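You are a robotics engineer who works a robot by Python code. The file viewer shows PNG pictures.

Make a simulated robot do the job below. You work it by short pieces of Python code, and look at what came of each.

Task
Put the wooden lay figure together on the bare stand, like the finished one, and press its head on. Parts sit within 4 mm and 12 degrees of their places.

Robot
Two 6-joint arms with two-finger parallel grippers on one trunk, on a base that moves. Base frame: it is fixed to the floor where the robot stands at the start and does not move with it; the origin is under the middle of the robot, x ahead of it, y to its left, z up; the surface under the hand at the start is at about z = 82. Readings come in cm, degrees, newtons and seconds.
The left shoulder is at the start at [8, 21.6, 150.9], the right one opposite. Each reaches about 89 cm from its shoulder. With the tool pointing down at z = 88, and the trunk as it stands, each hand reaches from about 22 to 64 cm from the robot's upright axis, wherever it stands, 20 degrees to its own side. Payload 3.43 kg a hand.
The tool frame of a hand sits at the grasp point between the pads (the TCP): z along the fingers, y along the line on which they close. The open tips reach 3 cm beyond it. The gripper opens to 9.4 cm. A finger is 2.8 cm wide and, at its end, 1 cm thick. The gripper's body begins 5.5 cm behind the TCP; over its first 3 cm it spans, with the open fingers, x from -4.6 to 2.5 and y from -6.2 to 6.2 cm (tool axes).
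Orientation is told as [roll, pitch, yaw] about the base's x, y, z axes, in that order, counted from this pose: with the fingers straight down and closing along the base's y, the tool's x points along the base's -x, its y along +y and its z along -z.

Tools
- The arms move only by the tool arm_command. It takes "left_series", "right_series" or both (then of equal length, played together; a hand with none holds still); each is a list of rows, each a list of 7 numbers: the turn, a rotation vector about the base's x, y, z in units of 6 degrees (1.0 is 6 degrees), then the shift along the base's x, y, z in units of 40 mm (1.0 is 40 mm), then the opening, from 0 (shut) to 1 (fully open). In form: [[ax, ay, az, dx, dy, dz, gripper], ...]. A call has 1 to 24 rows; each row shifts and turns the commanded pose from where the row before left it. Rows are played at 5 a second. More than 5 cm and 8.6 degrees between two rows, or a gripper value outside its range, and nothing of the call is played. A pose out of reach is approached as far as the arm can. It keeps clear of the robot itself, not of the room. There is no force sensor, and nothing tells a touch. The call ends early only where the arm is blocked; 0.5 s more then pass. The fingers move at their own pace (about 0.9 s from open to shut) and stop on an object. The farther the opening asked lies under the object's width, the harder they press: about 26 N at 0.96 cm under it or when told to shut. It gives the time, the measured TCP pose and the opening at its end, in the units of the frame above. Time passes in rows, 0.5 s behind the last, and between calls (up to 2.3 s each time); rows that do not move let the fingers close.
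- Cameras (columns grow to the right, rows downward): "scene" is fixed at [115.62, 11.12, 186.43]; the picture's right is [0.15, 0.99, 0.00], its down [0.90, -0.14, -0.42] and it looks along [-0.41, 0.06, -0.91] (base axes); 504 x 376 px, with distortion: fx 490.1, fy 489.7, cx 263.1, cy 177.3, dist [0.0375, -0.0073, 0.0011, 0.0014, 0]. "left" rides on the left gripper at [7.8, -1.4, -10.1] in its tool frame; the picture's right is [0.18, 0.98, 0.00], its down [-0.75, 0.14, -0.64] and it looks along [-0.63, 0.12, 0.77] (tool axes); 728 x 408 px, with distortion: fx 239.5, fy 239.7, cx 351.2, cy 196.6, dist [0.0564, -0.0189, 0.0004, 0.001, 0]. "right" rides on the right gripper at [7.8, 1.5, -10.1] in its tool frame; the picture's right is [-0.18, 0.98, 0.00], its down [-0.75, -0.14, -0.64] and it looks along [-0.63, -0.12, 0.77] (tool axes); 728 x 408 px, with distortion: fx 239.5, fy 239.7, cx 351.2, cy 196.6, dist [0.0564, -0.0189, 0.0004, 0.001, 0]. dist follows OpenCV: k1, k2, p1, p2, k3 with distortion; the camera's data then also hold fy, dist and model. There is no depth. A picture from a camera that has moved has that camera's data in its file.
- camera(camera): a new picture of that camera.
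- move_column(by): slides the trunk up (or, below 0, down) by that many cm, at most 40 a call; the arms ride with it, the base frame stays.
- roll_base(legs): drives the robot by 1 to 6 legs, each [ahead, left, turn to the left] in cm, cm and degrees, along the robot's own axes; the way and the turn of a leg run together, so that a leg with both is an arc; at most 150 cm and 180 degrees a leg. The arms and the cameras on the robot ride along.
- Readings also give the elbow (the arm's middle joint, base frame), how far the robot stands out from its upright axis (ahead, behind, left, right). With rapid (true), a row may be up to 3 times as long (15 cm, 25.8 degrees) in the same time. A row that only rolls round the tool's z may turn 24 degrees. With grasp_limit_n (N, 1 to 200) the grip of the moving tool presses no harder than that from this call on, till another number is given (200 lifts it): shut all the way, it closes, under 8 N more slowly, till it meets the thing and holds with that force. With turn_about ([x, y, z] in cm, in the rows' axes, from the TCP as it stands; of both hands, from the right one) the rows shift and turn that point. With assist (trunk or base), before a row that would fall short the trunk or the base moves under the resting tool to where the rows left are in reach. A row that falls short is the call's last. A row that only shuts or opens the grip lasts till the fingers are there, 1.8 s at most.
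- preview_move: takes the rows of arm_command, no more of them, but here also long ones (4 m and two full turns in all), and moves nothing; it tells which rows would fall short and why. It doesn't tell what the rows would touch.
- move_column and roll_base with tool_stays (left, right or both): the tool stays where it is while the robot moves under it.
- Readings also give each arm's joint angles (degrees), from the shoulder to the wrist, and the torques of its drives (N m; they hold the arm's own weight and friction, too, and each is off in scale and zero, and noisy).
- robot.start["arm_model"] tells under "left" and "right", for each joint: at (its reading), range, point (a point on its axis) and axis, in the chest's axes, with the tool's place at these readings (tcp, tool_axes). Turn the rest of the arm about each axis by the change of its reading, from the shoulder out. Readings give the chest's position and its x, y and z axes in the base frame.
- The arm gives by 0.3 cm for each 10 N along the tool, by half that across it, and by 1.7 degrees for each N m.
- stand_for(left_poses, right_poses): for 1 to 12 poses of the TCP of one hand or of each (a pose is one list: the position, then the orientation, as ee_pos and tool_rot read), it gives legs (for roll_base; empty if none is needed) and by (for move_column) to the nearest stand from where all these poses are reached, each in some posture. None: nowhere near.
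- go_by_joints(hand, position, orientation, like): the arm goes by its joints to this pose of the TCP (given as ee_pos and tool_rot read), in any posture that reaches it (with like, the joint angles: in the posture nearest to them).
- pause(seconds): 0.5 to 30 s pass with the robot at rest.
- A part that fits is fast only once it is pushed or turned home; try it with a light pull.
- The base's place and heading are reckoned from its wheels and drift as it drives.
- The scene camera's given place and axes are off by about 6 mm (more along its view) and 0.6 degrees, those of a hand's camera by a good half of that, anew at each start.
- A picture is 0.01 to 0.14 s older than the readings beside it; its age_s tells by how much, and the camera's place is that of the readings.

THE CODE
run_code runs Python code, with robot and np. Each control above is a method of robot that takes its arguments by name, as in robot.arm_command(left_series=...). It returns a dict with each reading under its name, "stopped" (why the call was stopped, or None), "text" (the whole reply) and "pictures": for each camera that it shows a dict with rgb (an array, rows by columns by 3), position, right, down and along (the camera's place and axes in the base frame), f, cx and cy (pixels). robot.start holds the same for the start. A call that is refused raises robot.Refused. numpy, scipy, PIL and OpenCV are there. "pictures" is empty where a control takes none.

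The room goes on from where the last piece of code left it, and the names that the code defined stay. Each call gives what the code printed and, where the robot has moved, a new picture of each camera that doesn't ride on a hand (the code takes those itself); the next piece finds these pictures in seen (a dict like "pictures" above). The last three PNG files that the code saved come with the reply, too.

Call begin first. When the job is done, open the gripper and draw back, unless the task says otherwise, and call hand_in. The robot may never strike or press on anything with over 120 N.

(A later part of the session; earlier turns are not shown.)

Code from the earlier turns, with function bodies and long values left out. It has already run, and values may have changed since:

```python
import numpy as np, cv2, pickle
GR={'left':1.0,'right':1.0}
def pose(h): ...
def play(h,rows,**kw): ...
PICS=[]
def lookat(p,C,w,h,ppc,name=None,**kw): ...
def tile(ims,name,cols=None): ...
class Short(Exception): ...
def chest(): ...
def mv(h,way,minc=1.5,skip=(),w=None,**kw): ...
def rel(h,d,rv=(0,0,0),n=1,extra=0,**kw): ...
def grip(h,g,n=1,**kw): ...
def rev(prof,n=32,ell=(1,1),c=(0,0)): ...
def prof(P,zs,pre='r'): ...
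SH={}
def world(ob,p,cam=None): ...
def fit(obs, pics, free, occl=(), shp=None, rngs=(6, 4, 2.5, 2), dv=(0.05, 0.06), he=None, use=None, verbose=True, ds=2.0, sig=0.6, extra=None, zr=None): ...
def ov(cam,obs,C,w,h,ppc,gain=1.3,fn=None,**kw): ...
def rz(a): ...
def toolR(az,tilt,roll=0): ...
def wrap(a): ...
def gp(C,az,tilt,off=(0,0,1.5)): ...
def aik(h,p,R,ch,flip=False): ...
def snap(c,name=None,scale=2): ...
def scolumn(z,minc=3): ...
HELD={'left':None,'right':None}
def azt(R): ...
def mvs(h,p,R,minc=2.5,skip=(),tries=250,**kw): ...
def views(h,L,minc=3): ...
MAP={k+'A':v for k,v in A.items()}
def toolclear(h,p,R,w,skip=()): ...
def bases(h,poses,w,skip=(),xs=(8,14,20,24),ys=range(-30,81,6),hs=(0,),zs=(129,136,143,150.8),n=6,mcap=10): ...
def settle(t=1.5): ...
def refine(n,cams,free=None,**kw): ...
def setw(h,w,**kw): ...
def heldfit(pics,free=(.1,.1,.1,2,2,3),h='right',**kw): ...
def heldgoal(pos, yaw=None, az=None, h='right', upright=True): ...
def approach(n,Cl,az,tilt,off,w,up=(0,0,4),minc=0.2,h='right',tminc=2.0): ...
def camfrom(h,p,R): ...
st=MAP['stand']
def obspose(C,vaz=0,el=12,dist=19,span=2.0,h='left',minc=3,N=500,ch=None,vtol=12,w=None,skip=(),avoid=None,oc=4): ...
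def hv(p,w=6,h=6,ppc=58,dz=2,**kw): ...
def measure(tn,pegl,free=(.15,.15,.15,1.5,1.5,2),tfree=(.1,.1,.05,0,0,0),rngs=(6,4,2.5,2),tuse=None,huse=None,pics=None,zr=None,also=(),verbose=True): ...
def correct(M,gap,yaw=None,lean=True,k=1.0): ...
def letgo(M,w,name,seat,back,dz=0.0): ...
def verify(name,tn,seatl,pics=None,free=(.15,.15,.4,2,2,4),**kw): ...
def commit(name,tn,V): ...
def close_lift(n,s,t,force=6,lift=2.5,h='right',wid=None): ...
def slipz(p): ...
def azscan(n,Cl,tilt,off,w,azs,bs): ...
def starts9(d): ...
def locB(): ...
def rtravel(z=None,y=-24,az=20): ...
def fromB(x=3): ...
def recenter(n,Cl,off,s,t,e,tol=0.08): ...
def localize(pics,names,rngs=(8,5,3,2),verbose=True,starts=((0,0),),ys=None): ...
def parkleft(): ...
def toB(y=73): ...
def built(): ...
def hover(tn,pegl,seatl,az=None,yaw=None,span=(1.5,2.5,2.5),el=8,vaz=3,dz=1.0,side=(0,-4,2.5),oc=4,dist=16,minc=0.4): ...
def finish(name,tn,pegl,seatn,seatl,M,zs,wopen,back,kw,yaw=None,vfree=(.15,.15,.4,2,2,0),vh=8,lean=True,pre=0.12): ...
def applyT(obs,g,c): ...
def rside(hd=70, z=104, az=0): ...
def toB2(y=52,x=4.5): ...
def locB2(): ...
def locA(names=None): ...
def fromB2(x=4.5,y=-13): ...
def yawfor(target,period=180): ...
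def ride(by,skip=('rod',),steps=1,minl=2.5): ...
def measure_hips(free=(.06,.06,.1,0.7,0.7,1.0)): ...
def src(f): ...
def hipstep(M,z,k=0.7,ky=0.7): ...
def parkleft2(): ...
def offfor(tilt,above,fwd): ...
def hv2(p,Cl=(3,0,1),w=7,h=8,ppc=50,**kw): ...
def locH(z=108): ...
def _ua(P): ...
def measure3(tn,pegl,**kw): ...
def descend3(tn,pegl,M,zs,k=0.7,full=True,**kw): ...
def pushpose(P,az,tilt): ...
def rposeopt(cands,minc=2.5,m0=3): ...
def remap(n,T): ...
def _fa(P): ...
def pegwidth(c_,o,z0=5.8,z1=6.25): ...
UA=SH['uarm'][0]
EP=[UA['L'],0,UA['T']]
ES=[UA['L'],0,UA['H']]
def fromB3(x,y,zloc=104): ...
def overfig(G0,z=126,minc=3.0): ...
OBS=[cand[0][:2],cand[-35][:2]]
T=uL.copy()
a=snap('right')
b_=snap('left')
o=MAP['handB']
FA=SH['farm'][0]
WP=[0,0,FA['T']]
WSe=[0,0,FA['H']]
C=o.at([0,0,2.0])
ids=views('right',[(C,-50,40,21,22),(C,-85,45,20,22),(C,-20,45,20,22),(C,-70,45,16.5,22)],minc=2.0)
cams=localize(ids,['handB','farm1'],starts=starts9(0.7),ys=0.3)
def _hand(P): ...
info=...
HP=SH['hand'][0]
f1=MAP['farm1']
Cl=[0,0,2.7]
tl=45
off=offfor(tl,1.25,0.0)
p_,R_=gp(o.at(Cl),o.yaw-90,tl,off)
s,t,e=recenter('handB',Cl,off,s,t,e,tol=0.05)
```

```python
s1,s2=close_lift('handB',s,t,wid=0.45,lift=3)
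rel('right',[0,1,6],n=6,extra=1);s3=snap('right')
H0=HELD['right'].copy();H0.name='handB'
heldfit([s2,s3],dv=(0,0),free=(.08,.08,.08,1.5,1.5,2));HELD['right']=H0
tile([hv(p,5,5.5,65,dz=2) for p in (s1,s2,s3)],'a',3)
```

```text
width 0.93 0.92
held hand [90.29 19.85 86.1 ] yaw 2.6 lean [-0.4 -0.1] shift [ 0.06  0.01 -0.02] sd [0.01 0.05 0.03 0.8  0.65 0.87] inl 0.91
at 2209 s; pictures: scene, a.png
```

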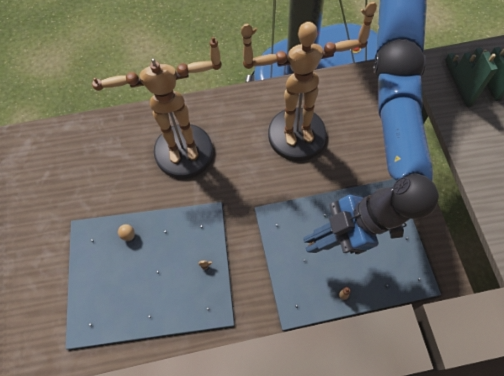

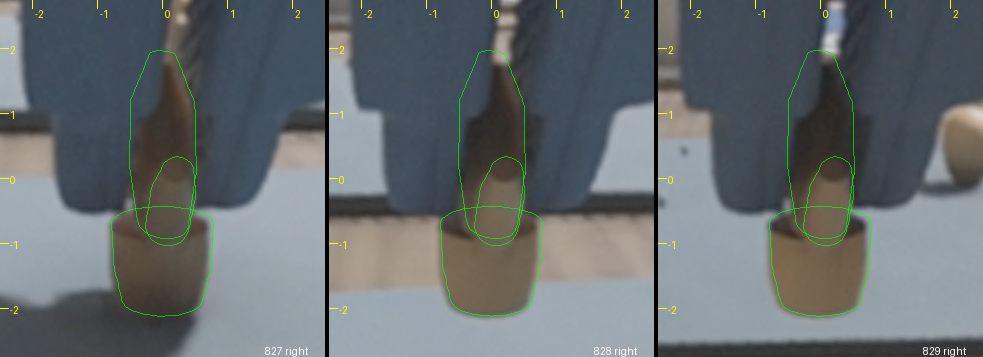

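```python
print(mvs('right',[88,33,97],toolR(-60,45),minc=2.5));scolumn(126)
cams=fromB3(-3,-14)
fL=MAP['farmL'];pk=fL.at(WP);print(st,fL)
hy=st.yaw+180;dps=fL.yaw-MAP['uarmL'].yaw;print(dps)
G=[heldgoal(pk+d_,yaw=hy+dy_,upright=True) for d_,dy_ in (([0,-1.5,3],dps),([0,0,1],dps),([0,0,-1.0],dps),([0,0,-1.0],0))];print([round(aik('right',*g,chest())[1]) for g in G],[toolclear('right',*g,3.0)[:2] for g in G])
tile([ov(c_,[MAP[n] for n in built()],st.at([0,0,20]),26,40,12) for c_ in cams]+[hv(cams[0],5,5.5,65,dz=2)],'a',3)
```

```text
(6.7, 'fig', 'upper')
(5.43, 'table', 'upper')
{'left': (55.83, 'table', 'upper'), 'right': (9.42, 'green', 'body')}
base [-24.9, 53.2, 69.1] [-24.56, 53.03, 139.9]
{'left': (51.51, 'table', 'upper'), 'right': (11.59, 'green', 'body')}
base [-24.61, 52.88, 4.9] [-24.64, 52.96, 139.93]
{'left': (55.98, 'table', 'upper'), 'right': (30.46, 'table', 'held')}
base [-28.38, -14.59, -1.1] [-28.05, -14.58, 150.72]
{'left': (39.66, 'table', 'upper'), 'right': (24.69, 'uarmR', 'finger')}
base [-2.85, -13.76, 0.2] [-3.45, -13.78, 150.72]
drift [ 0.79  1.89 -0.04] yaw 1.26 inl 0.82
stand [59.66 -1.38 84.2 ] yaw 3.6 lean [0. 0.] farm [ 58.96   9.61 113.58] yaw 107.7 lean [-0.5  1.3]
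14.103669878408894
[18, 11, 8, 28] [[(4.65, 'farmL', 'finger'), (5.3, 'fig', 'finger')], [(2.73, 'farmL', 'finger'), (2.93, 'fig', 'finger')], [(1.35, 'farmL', 'finger'), (2.31, 'fig', 'finger')], [(1.3, 'farmL', 'finger'), (2.77, 'fig', 'finger')]]
at 2251 s; pictures: scene, a.png
```

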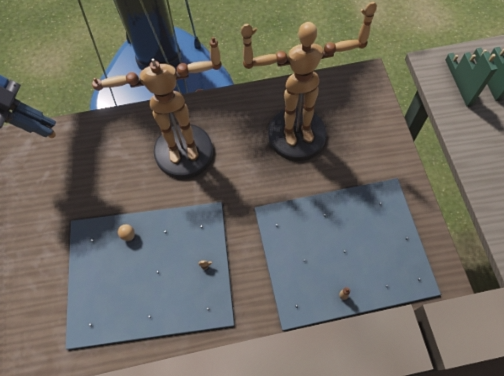

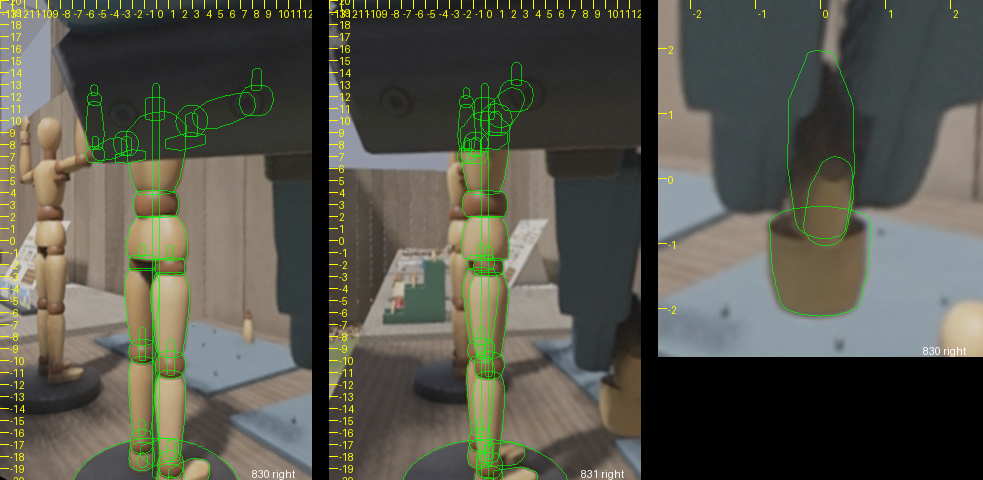

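```python
overfig(G[0],z=127)
def findobs(C,G,span,vazs=(0,-35),el=2,dist=16):
    out=[]
    for vaz in vazs:
        try:
            r_=obspose(C,vaz=vaz,el=el,dist=dist,span=span,avoid=G,oc=3.5,vtol=8);out.append(r_[:2]);print(vaz,r_[0],np.round(azt(r_[1])),r_[2])
        except Short as e: print(vaz,e)
    return out
OBS=findobs(pk+[0,0,0],G,(1.5,2.5,4.5))
print(mvs('left',*OBS[0],minc=2.5))
a=snap('right');b_=snap('left')
T=fL.copy();info=fit({'t':T},[a,b_],{'t':[.2,.2,.08,.5,.5,0]},occl=[HELD['right'],MAP['uarmL']],rngs=(6,4,2.5,2),ds=1.5,sig=0.8)
print(T.pos-fL.pos)
tile([ov(c_,[T,HELD['right']],pk+[0,0,1],10,13,38,gain=1.4) for c_ in info['cams']],'a',2)
```

```text
Traceback (most recent call last):
  File "code225", line 1, in <module>
    overfig(G[0],z=127)
    ~~~~~~~^^^^^^^^^^^^
  File "code214", line 3, in overfig
    print(rposeopt([([S[0]+dx,S[1]-18,z_],R_) for z_ in (z,z-1.5,z-3) for dx in (0,2,4)],minc=minc))
          ~~~~~~~~^^^^^^^^^^^^^^^^^^^^^^^^^^^^^^^^^^^^^^^^^^^^^^^^^^^^^^^^^^^^^^^^^^^^^^^^^^^^^^^^^
  File "code192", line 6, in rposeopt
    raise Short('none')
Short: none
at 2251 s; pictures: none, as the robot has not moved
```

```python
def overfig(G0,z=126,minc=3.0):
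    S=MAP['stand'].pos;az,tl=azt(G0[1])
    print(rposeopt([([S[0]+dx,S[1]-18,z_],toolR(a_,tl)) for z_ in (z,z-1.5,z-3) for a_ in (az,90,80,70) for dx in (0,3,6)],minc=minc))
    p0,R0=pose('right');print(p0,azt(R0))
    print(mv('right',[(np.r_[G0[0][:2]+[0,-3],max(z-1,G0[0][2])],toolR(min(az,95),tl)),G0],minc=2.2,step=1.8))
overfig(G[0],z=127)
def findobs(C,G,span,vazs=(0,-35),el=2,dist=16):
    out=[]
    for vaz in vazs:
        try:
            r_=obspose(C,vaz=vaz,el=el,dist=dist,span=span,avoid=G,oc=3.5,vtol=8);out.append(r_[:2]);print(vaz,r_[0],np.round(azt(r_[1])),r_[2])
        except Short as e: print(vaz,e)
    return out
OBS=findobs(pk+[0,0,0],G,(1.5,2.5,4.5))
print(mvs('left',*OBS[0],minc=2.5))
a=snap('right');b_=snap('left')
T=fL.copy();info=fit({'t':T},[a,b_],{'t':[.2,.2,.08,.5,.5,0]},occl=[HELD['right'],MAP['uarmL']],rngs=(6,4,2.5,2),ds=1.5,sig=0.8)
print(T.pos-fL.pos)
tile([ov(c_,[T,HELD['right']],pk+[0,0,1],10,13,38,gain=1.4) for c_ in info['cams']],'a',2)
```

```text
(7.26, 'uarmR', 'finger')
[ 66.03 -19.58 127.21] (np.float64(107.05417439846823), np.float64(45.10163434255816))
(3.11, 'farmL', 'held')
0 [ 51.76  16.64 122.09] [30. 64.] (2, -2, 17.3, 9)
-35 [ 51.06   7.17 122.58] [-69.  66.] (-31, -2, 16.1, 11)
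(4.58, 'fig', 'finger')
t farm [ 58.93   9.37 113.58] yaw 107.7 lean [-0.3  1.4] sd [0.05 0.04 0.04 0.15 0.22 0.  ] n 328 inl 0.88
[-0.03 -0.24  0.  ]
at 2264 s; pictures: scene, a.png
```

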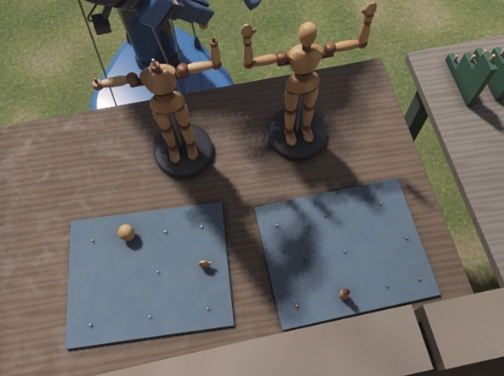

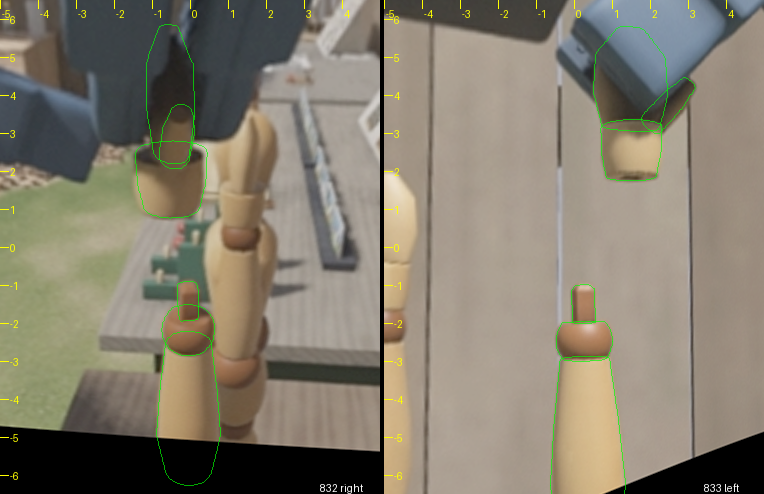

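```python
remap('farmL',T);fL=MAP['farmL']
heldfit([a,b_],free=(.08,.15,.1,2,1.5,1.5),rngs=(5,3,2))
kw=dict(free=(.08,.1,.08,1.5,1.5,1.0),tfree=(.07,.07,.05,0.3,0.3,0),rngs=(4,2.5,1.5))
g=heldgoal(fL.at(WP)+[0,0,0.8],yaw=fL.yaw+90,upright=True);print(mv('right',[g],minc=0.5,step=0.8))
M=measure3('farmL',WP,**kw)
tile([ov(c_,M['obs'].values(),M['pk']+[0,0,0.8],6,8,52,gain=1.4) for c_ in M['cams']],'a',3)
tile([lookat(c_,M['T'].at([0,0,6.0]),2,2,150,gain=1.5) for c_ in M['cams']],'b',3)
print([pegwidth(c_,M['T']) for c_ in M['cams']])
```

```text
held hand [ 58.68   8.24 122.83] yaw -161.7 lean [-0.2 -0.2] shift [-0.04 -0.02 -0.05] sd [0.01 0.04 0.02 0.37 0.55 0.77] inl 0.80
(0.74, 'farmL', 'held')
off [ 0.04 -0.01  0.86] lean [ 0.6 -0.1] yaw -162.4 | in-hand shift [-0.01 -0.01 -0.  ] target moved [ 0.05  0.   -0.  ] inl 0.82 0.89 sd [0.03 0.03] [0.03 0.03]
[(np.float64(100.6), np.float64(0.48), np.float64(0.08)), (np.float64(2.9), np.float64(0.59), np.float64(0.01)), (np.float64(-31.7), np.float64(0.71), np.float64(0.03))]
at 2270 s; pictures: scene, a.png, b.png
```

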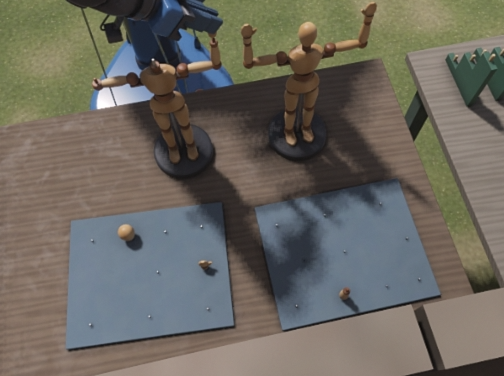

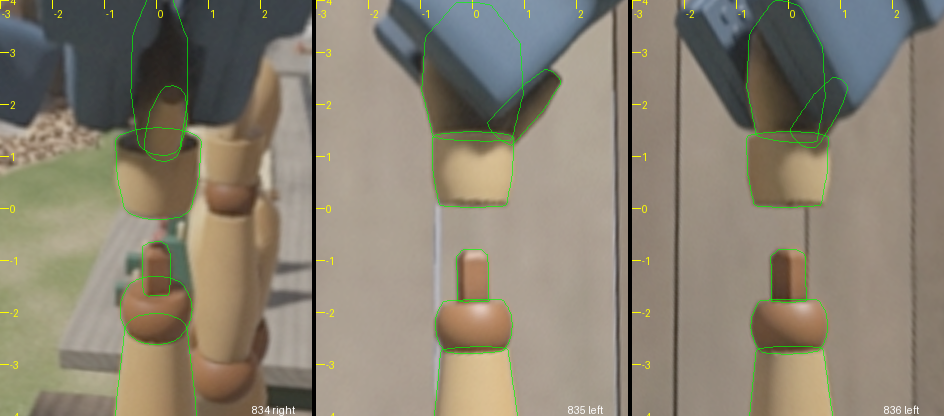

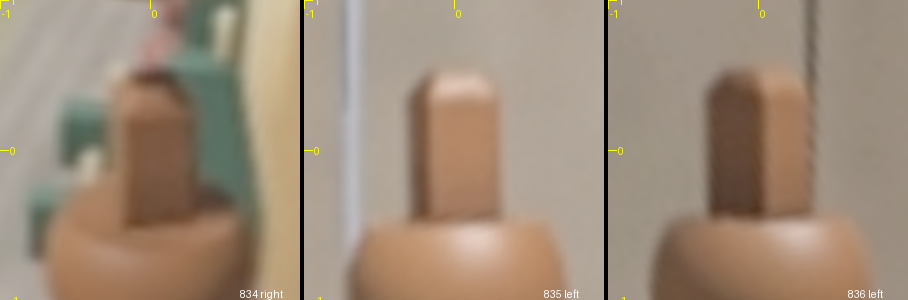

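```python
remap('farmL',M['T'])
correct(M,0.25,yaw=-161.0);M=measure3('farmL',WP,**kw)
for k in range(2):
    if np.linalg.norm(M['off'][:2])>0.07: correct(M,0.2,k=0.8);M=measure3('farmL',WP,**kw)
if np.linalg.norm(M['off'][:2])<0.1: M=descend3('farmL',WP,M,[-0.1,-0.4,-0.7],**kw)
print(M['T'])
tile([ov(c_,M['obs'].values(),M['pk']+[0,0,0.3],6,8,52,gain=1.4) for c_ in M['cams']],'a',3)
```

```text
off [-0.07  0.01  0.19] lean [ 0.6 -0.2] yaw -161.0 | in-hand shift [-0.04  0.09 -0.04] target moved [ 0.    0.04 -0.  ] inl 0.85 0.91 sd [0.03 0.03] [0.03 0.03]
off [-0.14  0.06 -0.05] lean [ 1.4 -0.2] yaw -161.5 | in-hand shift [-0.02  0.05 -0.03] target moved [0.03 0.07 0.  ] inl 0.79 0.85 sd [0.03 0.03] [0.03 0.03]
off [ 0.    0.01 -0.46] lean [ 1.5 -0.7] yaw -161.2 | in-hand shift [-0.01 -0.01  0.  ] target moved [0.01 0.06 0.01] inl 0.78 0.88 sd [0.03 0.03] [0.03 0.03]
off [-0.01  0.   -0.7 ] lean [ 1.7 -0.1] yaw -161.2 | in-hand shift [-0.   -0.01 -0.01] target moved [0.02 0.08 0.02] inl 0.77 0.92 sd [0.03 0.03] [0.03 0.03]
farm [ 59.     9.44 113.6 ] yaw 107.7 lean [-0.1  1.5]
at 2292 s; pictures: scene, a.png
```

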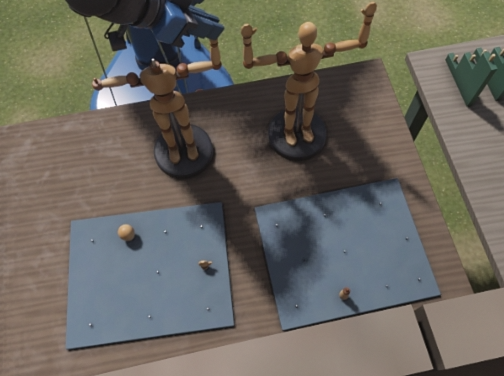

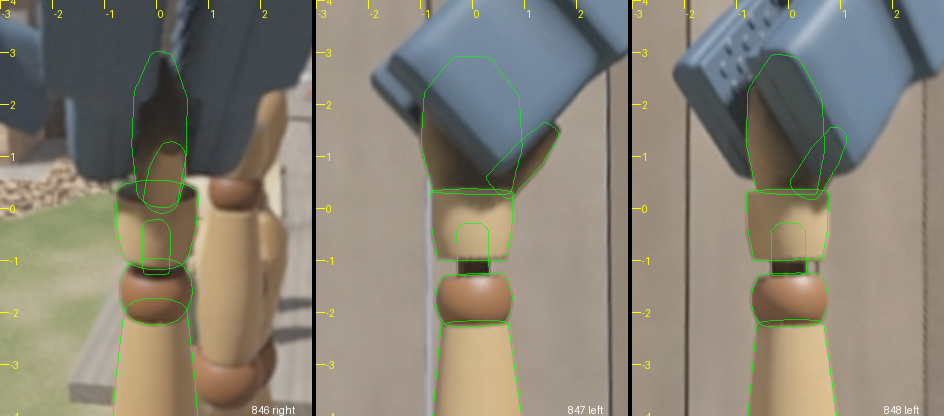

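```python
def twist(M,dy,n=None):
    n=n or int(abs(dy))+1;p0,R0=pose('right');tp=M['cams'][0]['tp'];v=tp-M['w'].pos;rows=[];prev_=np.zeros(3)
    for k in range(1,n+1):
        d=(rz(dy*k/n)-np.eye(3))@v;rows.append([0,0,float(dy/n/6),*map(float,(d-prev_)/4),GR['right']]);prev_=d
    play('right',rows+[[0,0,0,0,0,0,GR['right']]]*2)
uy=MAP['uarmL'].yaw;print(uy,st.yaw)
twist(M,wrap(uy+90-M['w'].yaw)/2);M=measure('farmL',WP,**kw)
rel('right',np.r_[-M['off'][:2]*0.5,0],extra=1);M=measure('farmL',WP,**kw)
twist(M,wrap(uy+90-1.5-M['w'].yaw));M=measure3('farmL',WP,**kw);print(M['T'])
tile([ov(c_,M['obs'].values(),M['pk']+[0,0,0.3],6,8,52,gain=1.4) for c_ in M['cams']],'a',3)
tile([lookat(c_,M['T'].at([0,0,5.7]),2,1.2,150,gain=2.2) for c_ in M['cams']],'b',3)
print([pegwidth(c_,M['T'],5.63,5.75) for c_ in M['cams']])
```

```text
93.56691702282652 3.6364587330487175
off [-0.01  0.14 -0.74] lean [ 1.6 -0.1] yaw -169.4 | in-hand shift [0.01 0.08 0.  ] target moved [0.02 0.04 0.  ] inl 0.79 0.80 sd [0.04 0.04] [0.03 0.03]
off [ 0.01  0.01 -0.66] lean [ 0.8 -0.5] yaw -169.3 | in-hand shift [ 0.02 -0.04  0.02] target moved [ 0.09  0.06 -0.02] inl 0.76 0.91 sd [0.03 0.04] [0.03 0.03]
off [-0.01  0.   -0.63] lean [ 1.1 -0.2] yaw -177.8 | in-hand shift [-0.03 -0.04  0.03] target moved [0.12 0.08 0.01] inl 0.79 0.90 sd [0.03 0.03] [0.03 0.03]
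farm [ 59.1    9.44 113.59] yaw 107.7 lean [-0.5  1.3]
[(np.float64(85.2), np.float64(0.66), np.float64(0.16)), (np.float64(-31.0), np.float64(0.62), np.float64(0.0)), (np.float64(1.9), np.float64(0.47), np.float64(0.02))]
at 2301 s; pictures: scene, a.png, b.png
```

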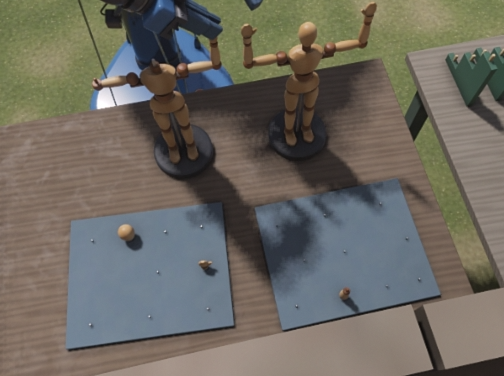

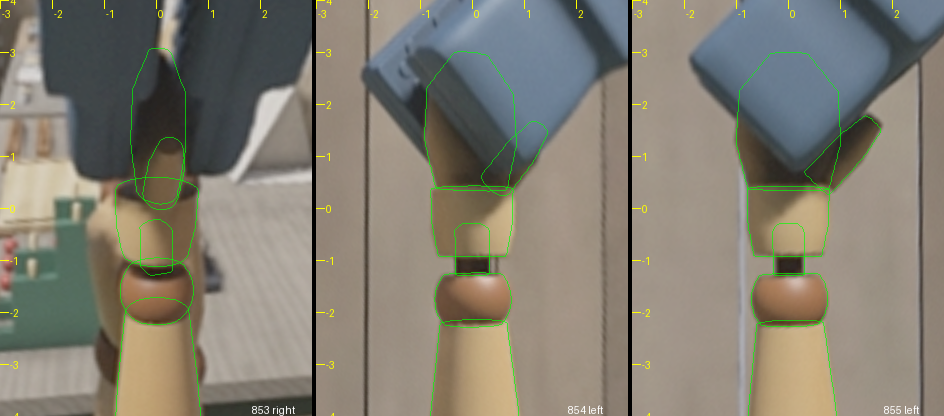

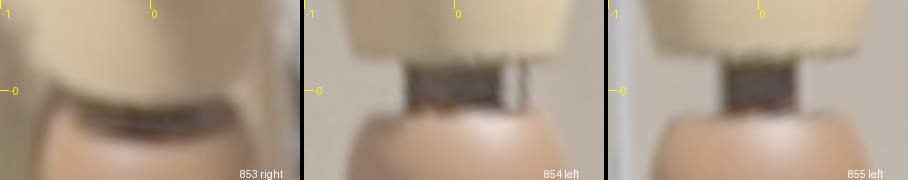

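```python
fL=MAP['farmL'];fL.R=fL.R@rz(-13.5);M=measure('farmL',WP,**kw)
rel('right',np.r_[-0.06,-M['off'][1]*0.5,-0.85-M['off'][2]],n=2,extra=2);M=measure('farmL',WP,**kw);print(M['T'])
rest=M['off'][2]+FA['T']-FA['H'];print(rest)
seat=M['T'].at(WSe)
letgo(M,3.0,'handL',seat,[np.array([0.1,-1.5,1.8]),np.array([0.15,-2.5,2.0])],dz=-max(0,min(rest-0.06,0.15)));setw('right',6)
a=snap('right');b_=snap('left');mvs('left',*OBS[1],minc=2.3);c_=snap('left')
V=verify('handL','farmL',WSe,pics=[a,b_,c_],free=(.1,.1,.3,2,2,4));print(V['T'])
tile([ov(c_,V['obs'].values(),V['pk']+[0,0,0],7,11,45,gain=1.4) for c_ in V['cams']],'a',3)
```

```text
off [-0.01  0.03 -0.6 ] lean [ 1.3 -0.5] yaw -177.8 | in-hand shift [-0.01 -0.03  0.01] target moved [0.08 0.04 0.03] inl 0.80 0.89 sd [0.04 0.04] [0.04 0.03]
off [-0.03  0.   -0.89] lean [ 1.4 -0.1] yaw -177.7 | in-hand shift [-0.    0.01 -0.02] target moved [-0.    0.04  0.02] inl 0.72 0.88 sd [0.04 0.03] [0.04 0.03]
farm [ 58.98   9.41 113.6 ] yaw 94.2 lean [-0.7  1.6]
0.09686838122214425
seat error [-0.    0.04 -0.04] lean [0.1 0.8] yaw -178.6 inl 0.80 0.91 z 119.10
farm [ 59.01   9.41 113.59] yaw 94.2 lean [-0.5  1.3]
at 2312 s; pictures: scene, a.png
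```

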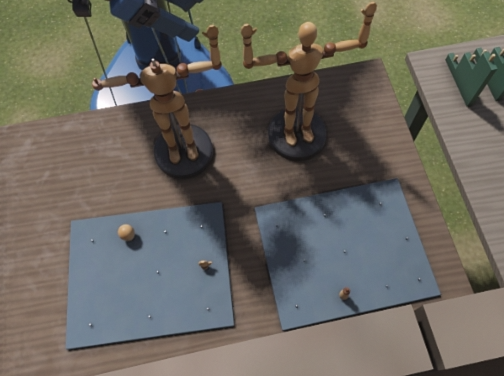

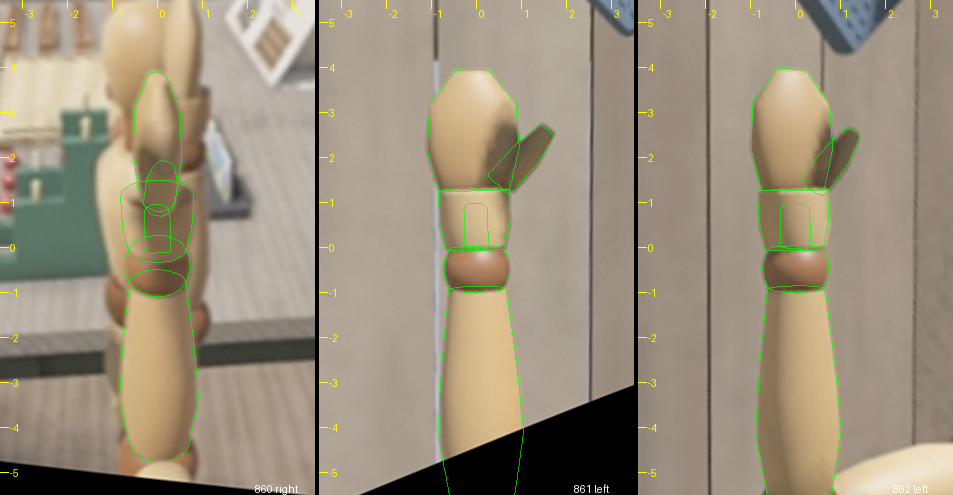

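```python
commit('handL','farmL',V)
p0,R0=pose('right');print(p0,azt(R0))
print(mvs('right',p0+[0,-3,2],R0,minc=2))
print(parkleft2())
print(mvs('right',[57,-24,124],toolR(80,42),minc=3))
print(rtravel(z=112,y=-30))
cams=toB2()
print(mvs('right',[88,38,112],toolR(-30,42),minc=4));scolumn(122.5);settle(1);grip('right',1)
o=MAP['farm1'];C=o.at([0,0,4.0])
ids=views('right',[(C,-45,45,22,22),(C,-20,45,21,22),(C,-62,45,20,22)],minc=2.5)
cams=localize(ids,['farm1'],starts=starts9(0.8))
refine('farm1',cams,free=[.2,.2,.03,1,1,0])
tile([ov(c_,[o],o.at([0,0,3.4]),4,8,45,gain=1.3) for c_ in cams]+[lookat(c_,o.at([0,0,5.9]),1.6,2,110,gain=1.4) for c_ in cams],'a',6)
print([pegwidth(c_,o) for c_ in cams])
```

```text
[ 59.24   4.43 127.45] (np.float64(92.26357772554564), np.float64(45.0053015465845))
(4.32, 'other', 'finger')
(5.9, 'other', 'finger')
(8.15, 'handL', 'finger')
(12.69, 'uarmR', 'finger')
{'left': (38.29, 'table', 'upper'), 'right': (27.18, 'table', 'finger')}
base [-24.42, -10.29, 0.1] [-24.64, -9.94, 150.79]
{'left': (53.27, 'green', 'upper'), 'right': (28.65, 'table', 'finger')}
base [-23.53, 52.01, -0.7] [-23.67, 52.28, 150.85]
{'left': (47.88, 'table', 'upper'), 'right': (10.73, 'green', 'finger')}
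base [-23.95, 52.94, 71.8] [-23.97, 52.86, 140.03]
{'left': (70.73, 'table', 'upper'), 'right': (8.49, 'green', 'finger')}
base [-14.4, 51.93, 69.9] [-14.16, 51.78, 140.02]
drift [-0.82 -0.93 -0.04] yaw -0.90 inl 0.79
{'left': (54.17, 'table', 'upper'), 'right': (8.4, 'fig', 'body')}
base [4.32, 51.98, 70.3] [4.73, 51.85, 139.98]
(4.84, 'fig', 'elbow')
865 (5.86, 'table', 'upper')
866 (5.39, 'fig', 'elbow')
867 (4.71, 'farm1', 'finger')
drift [0.   0.03 0.02] yaw 0.00 inl 0.87
farm1 farm [98.78 26.99 83.03] yaw 1.4 lean [-0.1 -0. ] sd [0.02 0.02 0.01 0.25 0.25 0.  ] n 400 inl 0.88
   moved [0.   0.   0.03]
[(np.float64(-45.2), np.float64(0.6), np.float64(0.0)), (np.float64(-20.4), np.float64(0.57), np.float64(0.02)), (np.float64(-62.4), np.float64(0.41), np.float64(-0.08))]
at 2376 s; pictures: scene, a.png
```

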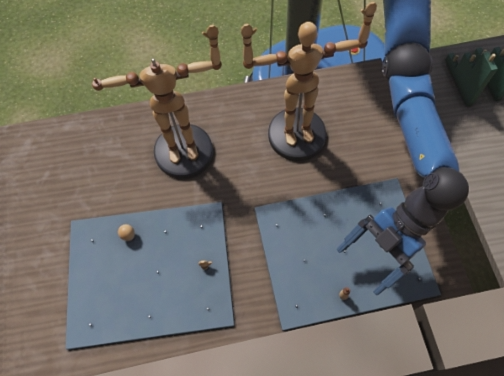

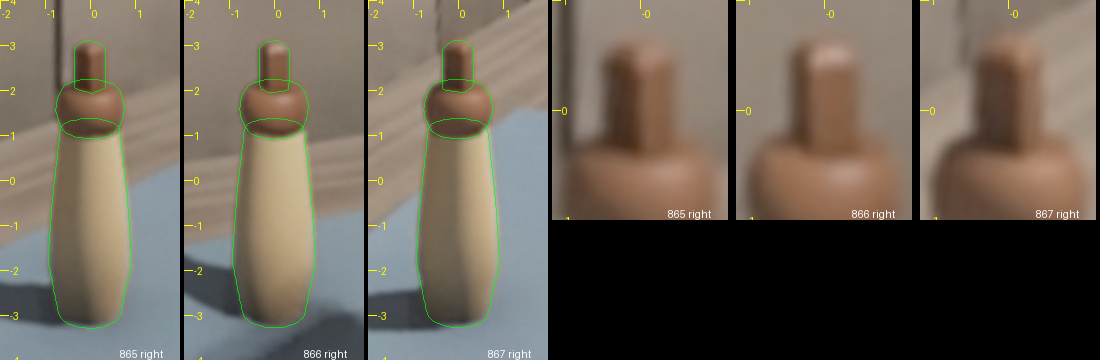

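```python
o.R=rz(1.4)
Cl=[0,0,2.1];tl=40;off=offfor(tl,1.75,0.2);az=o.yaw-15;print(off)
p_,R_=gp(o.at(Cl),az,tl,off);up=rz(az)@[-3.5,0,3.5]
print([aik('right',p_+d_,R_,chest())[1] for d_ in (0,up,[0,0,5])])
print(mvs('right',p_+up+[0,0,3],R_,minc=1.5));setw('right',3.5)
s,t,e=approach('farm1',Cl,az,tl,off,3.5,up=up,minc=0.2)
s,t,e=recenter('farm1',Cl,off,s,t,e,tol=0.05)
print(t,azt(s['tR']),toolclear('right',*pose('right'),3.5)[:3])
tile([ov(s,[t],t.at([0,0,3]),8,9,55)],'a',1)
```

```text
(np.float64(0.12191279442476072), 0, np.float64(1.7879797464790963))
[np.float64(15.967970668030205), np.float64(15.540685090486292), np.float64(15.967030701313632)]
(4.75, 'fig', 'elbow')
at grasp [(0.42, 'trayB', 'finger'), (0.79, 'farm1', 'finger'), (1.42, 'table', 'finger')]
pre (1.79, 'farm1', 'finger')
down [(0.42, 'trayB', 'finger'), (0.76, 'farm1', 'finger'), (1.42, 'table', 'finger')]
pose err [ 0.01 -0.03 -0.  ] part in tool - wanted [-0.01 -0.12  0.02] inl 0.96
recentre [-0.03 -0.02 -0.03]
farm [98.8  26.99 83.02] yaw 1.4 lean [0. 0.] (np.float64(-13.665490721266227), np.float64(39.84386518529321)) [(0.41, 'trayB', 'finger'), (0.76, 'farm1', 'finger'), (1.41, 'table', 'finger')]
at 2386 s; pictures: scene, a.png
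```

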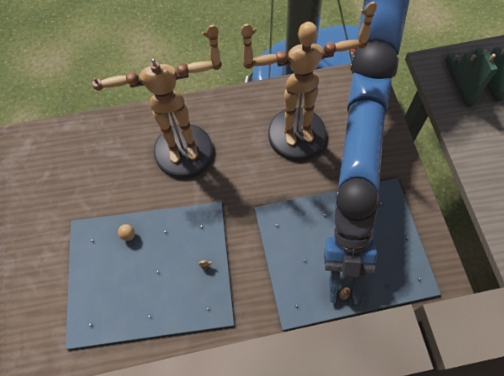

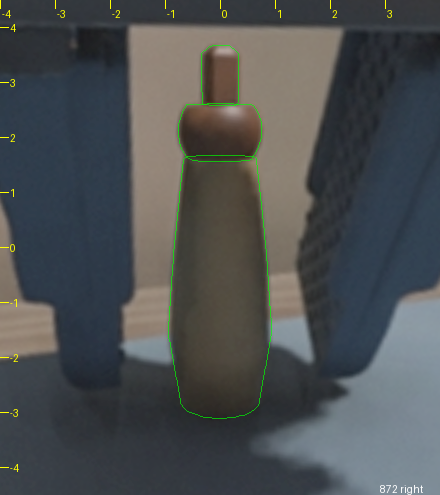

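```python
s1,s2=close_lift('farm1',s,t,wid=1.35,lift=3)
rel('right',[-1,1,5],n=6,extra=1);s3=snap('right')
H0=HELD['right'].copy();H0.name='farm1'
heldfit([s2,s3],dv=(0,0),free=(.08,.08,.08,1.5,1.5,0));HELD['right']=H0
def hpeg(p):
    tt,R=world(HELD['right'],p);return lookat(p,tt+R@[0,0,5.9],1.8,2,120,gain=1.7)
tile([hv(p,5,8,45,dz=3.2) for p in (s1,s2,s3)],'a',3);tile([hpeg(p) for p in (s,s1,s2,s3)],'b',4)
```

```text
width 1.79 1.79
held farm [98.84 26.95 85.98] yaw 1.4 lean [ 0.7 -0.5] shift [ 0.12 -0.03  0.02] sd [0.02 0.01 0.01 0.34 0.78 0.  ] inl 0.96
at 2391 s; pictures: scene, a.png, b.png
```

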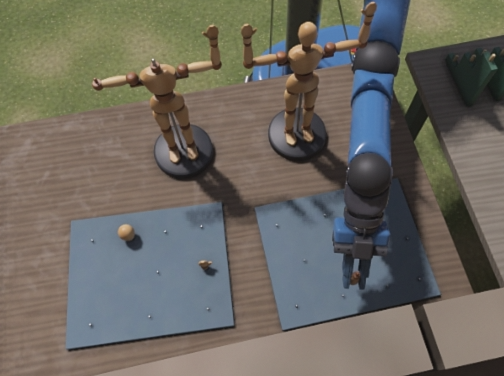

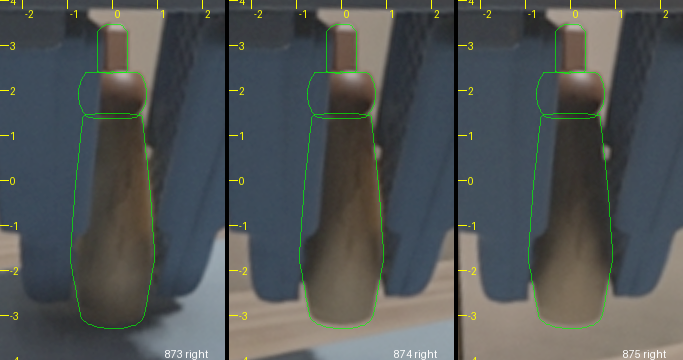

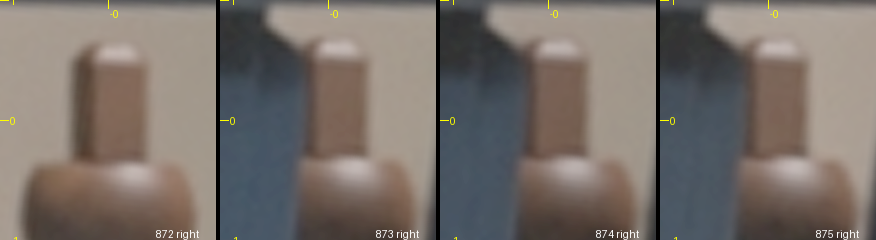

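```python
print(mvs('right',[90,36,98],toolR(-25,40),minc=2.5));scolumn(127)
cams=fromB3(-6,-16)
uR=MAP['uarmR'];pk=uR.at(EP);print(st,uR)
fy=uR.yaw+180
G=[heldgoal(pk+d_,yaw=fy,upright=True) for d_ in ([0,-2,2.5],[0,0,1],[0,0,-1.2])];print(azt(G[0][1]),[round(aik('right',*g,chest())[1]) for g in G],[toolclear('right',*g,3.4)[:2] for g in G])
tile([ov(c_,[MAP[n] for n in built()],st.at([0,0,20]),26,40,12) for c_ in cams]+[hv(cams[0],5,8,55,dz=3.2)],'a',3)
```

```text
(6.21, 'fig', 'elbow')
(6.8, 'table', 'upper')
{'left': (54.4, 'table', 'upper'), 'right': (8.4, 'fig', 'body')}
base [-23.76, 52.03, 69.6] [-24.06, 52.39, 139.99]
{'left': (49.65, 'table', 'upper'), 'right': (13.28, 'green', 'finger')}
base [-23.87, 51.95, 0.8] [-24.0, 52.12, 139.98]
{'left': (54.24, 'green', 'upper'), 'right': (30.92, 'fig', 'finger')}
base [-24.34, -12.8, 0.5] [-24.2, -12.55, 150.67]
{'left': (40.82, 'table', 'upper'), 'right': (27.98, 'uarmR', 'finger')}
base [-5.83, -16.26, -0.4] [-5.73, -16.06, 150.68]
drift [ 1.45  2.13 -0.02] yaw 1.01 inl 0.81
stand [60.25 -0.38 84.2 ] yaw 3.7 lean [0. 0.] uarm [ 60.53  -4.94 112.04] yaw -87.0 lean [ 1.  -0.6]
(np.float64(77.91090479341932), np.float64(39.8438661138018)) [18, 21, 24] [[(3.71, 'uarmR', 'finger'), (8.12, 'chest', 'finger')], [(2.14, 'uarmR', 'finger'), (5.69, 'chest', 'finger')], [(1.07, 'uarmR', 'finger'), (4.28, 'chest', 'finger')]]
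at 2432 s; pictures: scene, a.png
```

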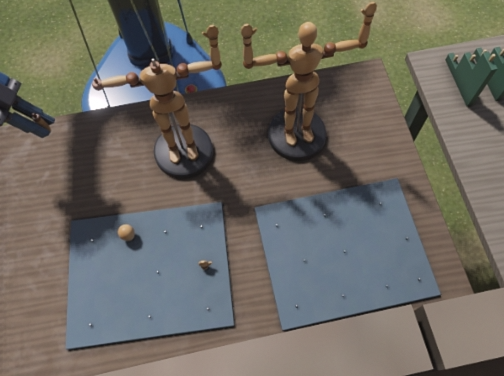

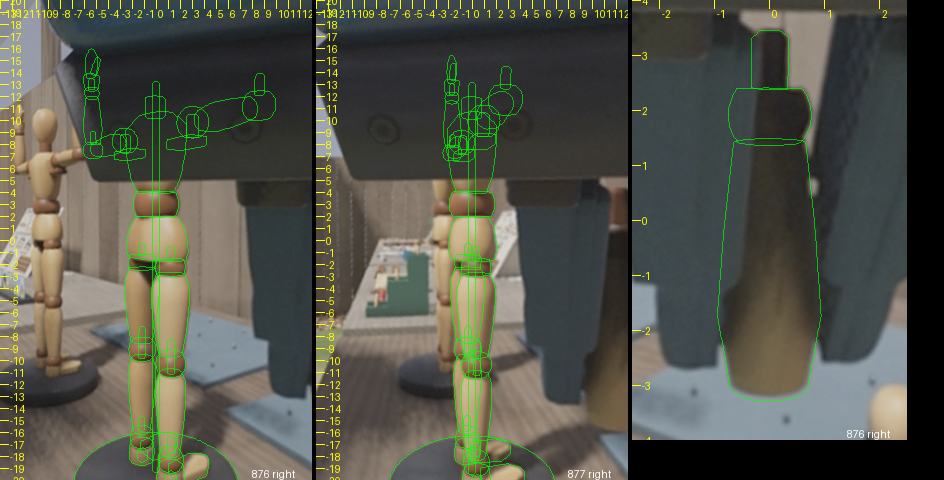

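```python
print(mvs('right',*G[0],minc=2.3))
OBS=findobs(pk+[0,0,2.0],G,(1.5,3.0,4.8))
print(mvs('left',*OBS[0],minc=2.5))
a=snap('right');b_=snap('left')
T=uR.copy();info=fit({'t':T},[a,b_],{'t':[.25,.25,.08,.5,.5,1]},occl=[HELD['right'],MAP['chest']],rngs=(7,4,2.5,2),ds=1.5,sig=0.8)
print(T.pos-uR.pos,T.yaw-uR.yaw);remap('uarmR',T)
heldfit([a,b_],free=(.08,.2,.1,3,1.5,0),rngs=(8,5,3,2))
tile([ov(c_,[T,HELD['right']],pk+[0,0,3.5],12,13,38,gain=1.4) for c_ in info['cams']],'a',2)
```

```text
(2.52, 'uarmR', 'held')
0 [ 51.15  -2.98 119.06] [32. 58.] (-1, 3, 19.8, 8)
-35 [ 48.89 -11.8  120.82] [-80.  67.] (-36, 2, 19.3, 21)
(5.87, 'neck', 'finger')
t uarm [ 60.46  -5.17 112.07] yaw -86.7 lean [ 0.9 -0.7] sd [0.04 0.04 0.04 0.16 0.42 0.21] n 453 inl 0.83
[-0.07 -0.23  0.03] 0.3156147427081635
held farm [ 60.78 -13.02 117.26] yaw 93.2 lean [ 0.2 -0.1] shift [0.03 0.12 0.01] sd [0.01 0.03 0.01 0.11 0.16 0.  ] inl 0.91
at 2442 s; pictures: scene, a.png
```

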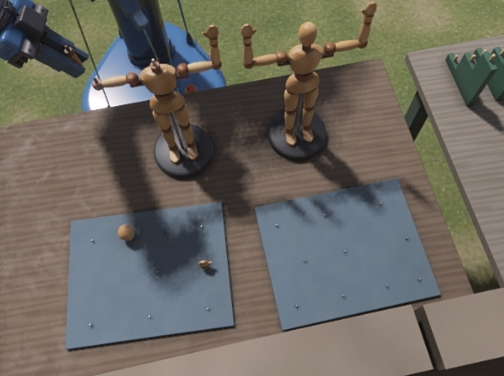

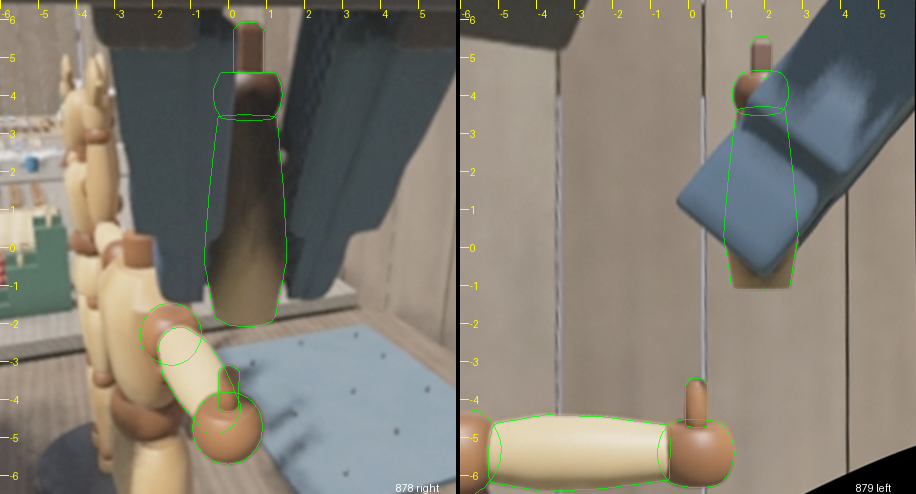

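```python
kw=dict(free=(.08,.1,.08,1.5,1.5,0),tfree=(.07,.07,.05,0.3,0.3,0.4),rngs=(4,2.5,1.5))
uR=MAP['uarmR'];g=heldgoal(uR.at(EP)+[0,0,0.9],yaw=uR.yaw+180,upright=True);print(mv('right',[g],minc=0.5,step=0.8))
M=measure3('uarmR',EP,**kw);remap('uarmR',M['T'])
correct(M,0.28,yaw=MAP['uarmR'].yaw+180);M=measure3('uarmR',EP,**kw)
for k in range(2):
    if np.linalg.norm(M['off'][:2])>0.08: correct(M,0.22,k=0.8);M=measure3('uarmR',EP,**kw)
if np.linalg.norm(M['off'][:2])<0.11: M=descend3('uarmR',EP,M,[-0.1,-0.45,-0.8],**kw)
print(M['T'])
tile([ov(c_,M['obs'].values(),M['pk']+[0,0,2.0],7,10,48,gain=1.4) for c_ in M['cams']],'a',3)
tile([lookat(c_,M['w'].at([0,0,6.0]),2,2,150,gain=1.5) for c_ in M['cams']],'b',3)
print([pegwidth(c_,M['w']) for c_ in M['cams']])
```

```text
(0.9, 'uarmR', 'held')
off [-0.04  0.08  0.99] lean [-0.1  0.1] yaw 93.2 | in-hand shift [-0.05 -0.09  0.02] target moved [ 0.04 -0.01 -0.01] inl 0.76 0.82 sd [0.03 0.03] [0.03 0.03]
off [ 0.06 -0.07  0.34] lean [-0.5  0. ] yaw 93.2 | in-hand shift [ 0.01 -0.01  0.02] target moved [ 0.06  0.01 -0.  ] inl 0.85 0.82 sd [0.03 0.03] [0.03 0.03]
off [-0.   -0.11  0.21] lean [-0.2  0.1] yaw 93.2 | in-hand shift [-0.01  0.01 -0.03] target moved [ 0.02 -0.01 -0.01] inl 0.85 0.86 sd [0.03 0.03] [0.03 0.03]
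off [-0.05  0.    0.25] lean [-0.1  0.2] yaw 93.2 | in-hand shift [-0.   -0.01 -0.  ] target moved [ 0.03 -0.01 -0.02] inl 0.88 0.84 sd [0.03 0.03] [0.03 0.03]
off [ 0.07  0.14 -0.09] lean [-0.2 -0.2] yaw 93.2 | in-hand shift [-0.04 -0.07  0.  ] target moved [ 0.04 -0.03  0.02] inl 0.75 0.86 sd [0.03 0.03] [0.03 0.03]
off [-0.04 -0.01 -0.37] lean [-0.3 -0. ] yaw 93.3 | in-hand shift [0.04 0.06 0.01] target moved [0.07 0.02 0.02] inl 0.90 0.85 sd [0.03 0.03] [0.03 0.03]
off [-0.06 -0.02 -0.73] lean [-0.2  0.1] yaw 93.3 | in-hand shift [ 0.02  0.03 -0.01] target moved [ 0.08 -0.01 -0.01] inl 0.91 0.85 sd [0.03 0.03] [0.03 0.03]
uarm [ 60.58  -5.19 112.03] yaw -86.6 lean [ 1.  -1.1]
[(np.float64(71.2), np.float64(0.44), np.float64(0.09)), (np.float64(-0.6), np.float64(0.51), np.float64(0.01)), (np.float64(-35.5), np.float64(0.65), np.float64(0.02))]
at 2484 s; pictures: scene, a.png, b.png
```

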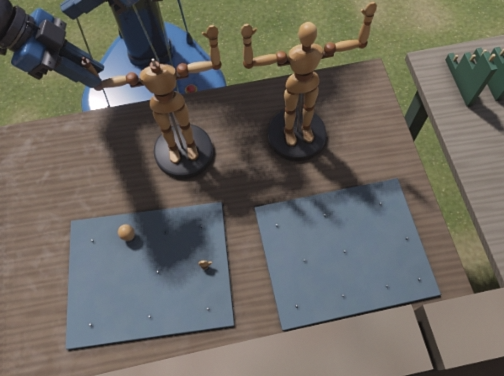

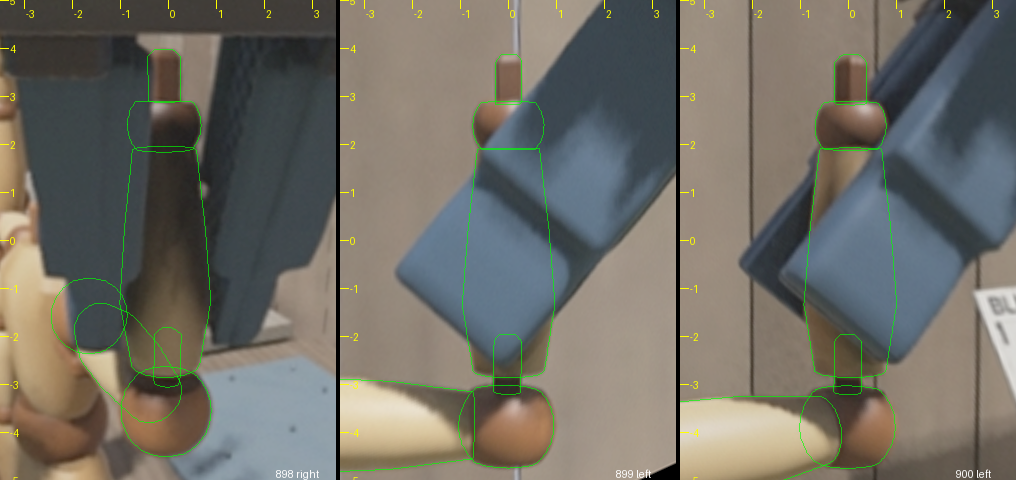

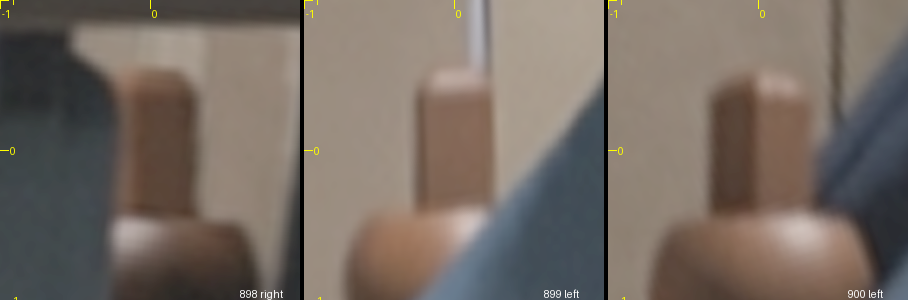

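```python
M=descend3('uarmR',EP,M,[-1.05],full=False,**kw)
remap('uarmR',M['T']);seat=MAP['uarmR'].at(ES);rest=M['off'][2]+UA['T']-UA['H'];print(rest)
bk=rz(78)
letgo(M,3.6,'farmR',seat,[bk@[-2.0,0,1.5],bk@[-3.5,0,2.0]],dz=-max(0,min(rest-0.08,0.2)));setw('right',6)
a=snap('right');b_=snap('left');mvs('left',*OBS[0 if np.linalg.norm(pose('left')[0]-OBS[0][0])>2 else 1],minc=2.3);c_=snap('left')
V=verify('farmR','uarmR',ES,pics=[a,b_,c_],free=(.1,.1,.3,2,2,0));print(V['T'])
tile([ov(c_,V['obs'].values(),V['pk']+[0,0,2.8],6,10,45,gain=1.4) for c_ in V['cams']],'a',3)
tile([lookat(c_,V['w'].at([0,0,5.9]),2,2,130,gain=1.4) for c_ in V['cams']],'b',3)
print([pegwidth(c_,V['w']) for c_ in V['cams']])
```

```text
off [-0.04  0.01 -1.17] lean [-0.3  0.1] yaw 93.2 | in-hand shift [ 0.02  0.04 -0.01] target moved [0.13 0.02 0.02] inl 0.83 0.82 sd [0.03 0.03] [0.04 0.03]
0.020730447449811562
seat error [ 0.04 -0.03 -0.04] lean [ 0.2 -1.2] yaw 93.2 inl 0.93 0.81 z 113.61
uarm [ 60.6   -5.2  112.02] yaw -86.7 lean [ 1.  -0.6]
[(np.float64(73.3), np.float64(0.45), np.float64(0.1)), (np.float64(-35.5), np.float64(0.67), np.float64(0.01)), (np.float64(-1.4), np.float64(0.52), np.float64(0.0))]
at 2495 s; pictures: scene, a.png, b.png
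```

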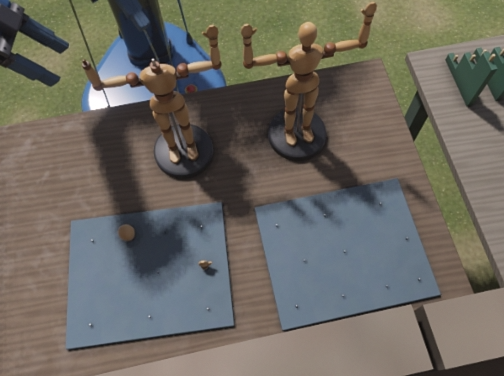

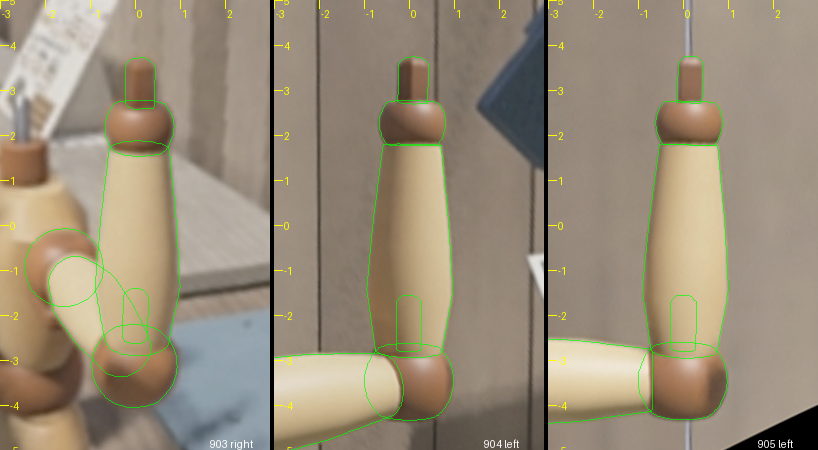

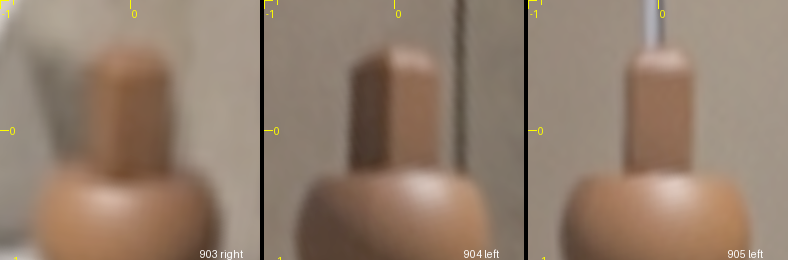

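```python
commit('farmR','uarmR',V)
print(rtravel(z=112,y=-30));print(parkleft2())
o=MAP['handA'];print(o,MAP['headA'],st)
Cl=[0,0,2.7];off=offfor(45,1.25,0.0)
g1=gp(o.at(Cl),o.yaw+90,45,off);g2=(g1[0]+[0,-1.5,6],g1[1])
for r_ in bases('right',[g1,g2],3,skip=('handA',),xs=(16,20,23),ys=range(-25,8,4),hs=(0,15,25),zs=(128,132,136,140),n=8,mcap=15): print(r_)
```

```text
(5.11, 'farmR', 'finger')
(6.87, 'neck', 'finger')
hand [89.24  1.84 83.04] yaw -0.4 lean [0. 0.] head [ 80.1  -14.    82.95] yaw 1.0 lean [0. 0.] stand [60.33 -0.6  84.2 ] yaw 4.1 lean [0. 0.]
(26.8, 31, (21.33, 'fence', 'fore'), (23, -21, 25, 132))
(26.8, 31, (8.17, 'uarmR', 'upper'), (23, -17, 25, 136))
(26.8, 30, (21.33, 'fence', 'fore'), (23, -25, 25, 128))
(26.8, 29, (8.65, 'uarmR', 'upper'), (20, -17, 25, 132))
(26.8, 28, (21.33, 'fence', 'fore'), (20, -21, 25, 128))
(26.8, 28, (8.18, 'uarmR', 'upper'), (23, -13, 15, 132))
(26.8, 28, (6.68, 'uarmR', 'upper'), (23, -13, 25, 136))
(26.8, 27, (21.33, 'fence', 'fore'), (23, -17, 25, 132))
at 2506 s; pictures: scene
```

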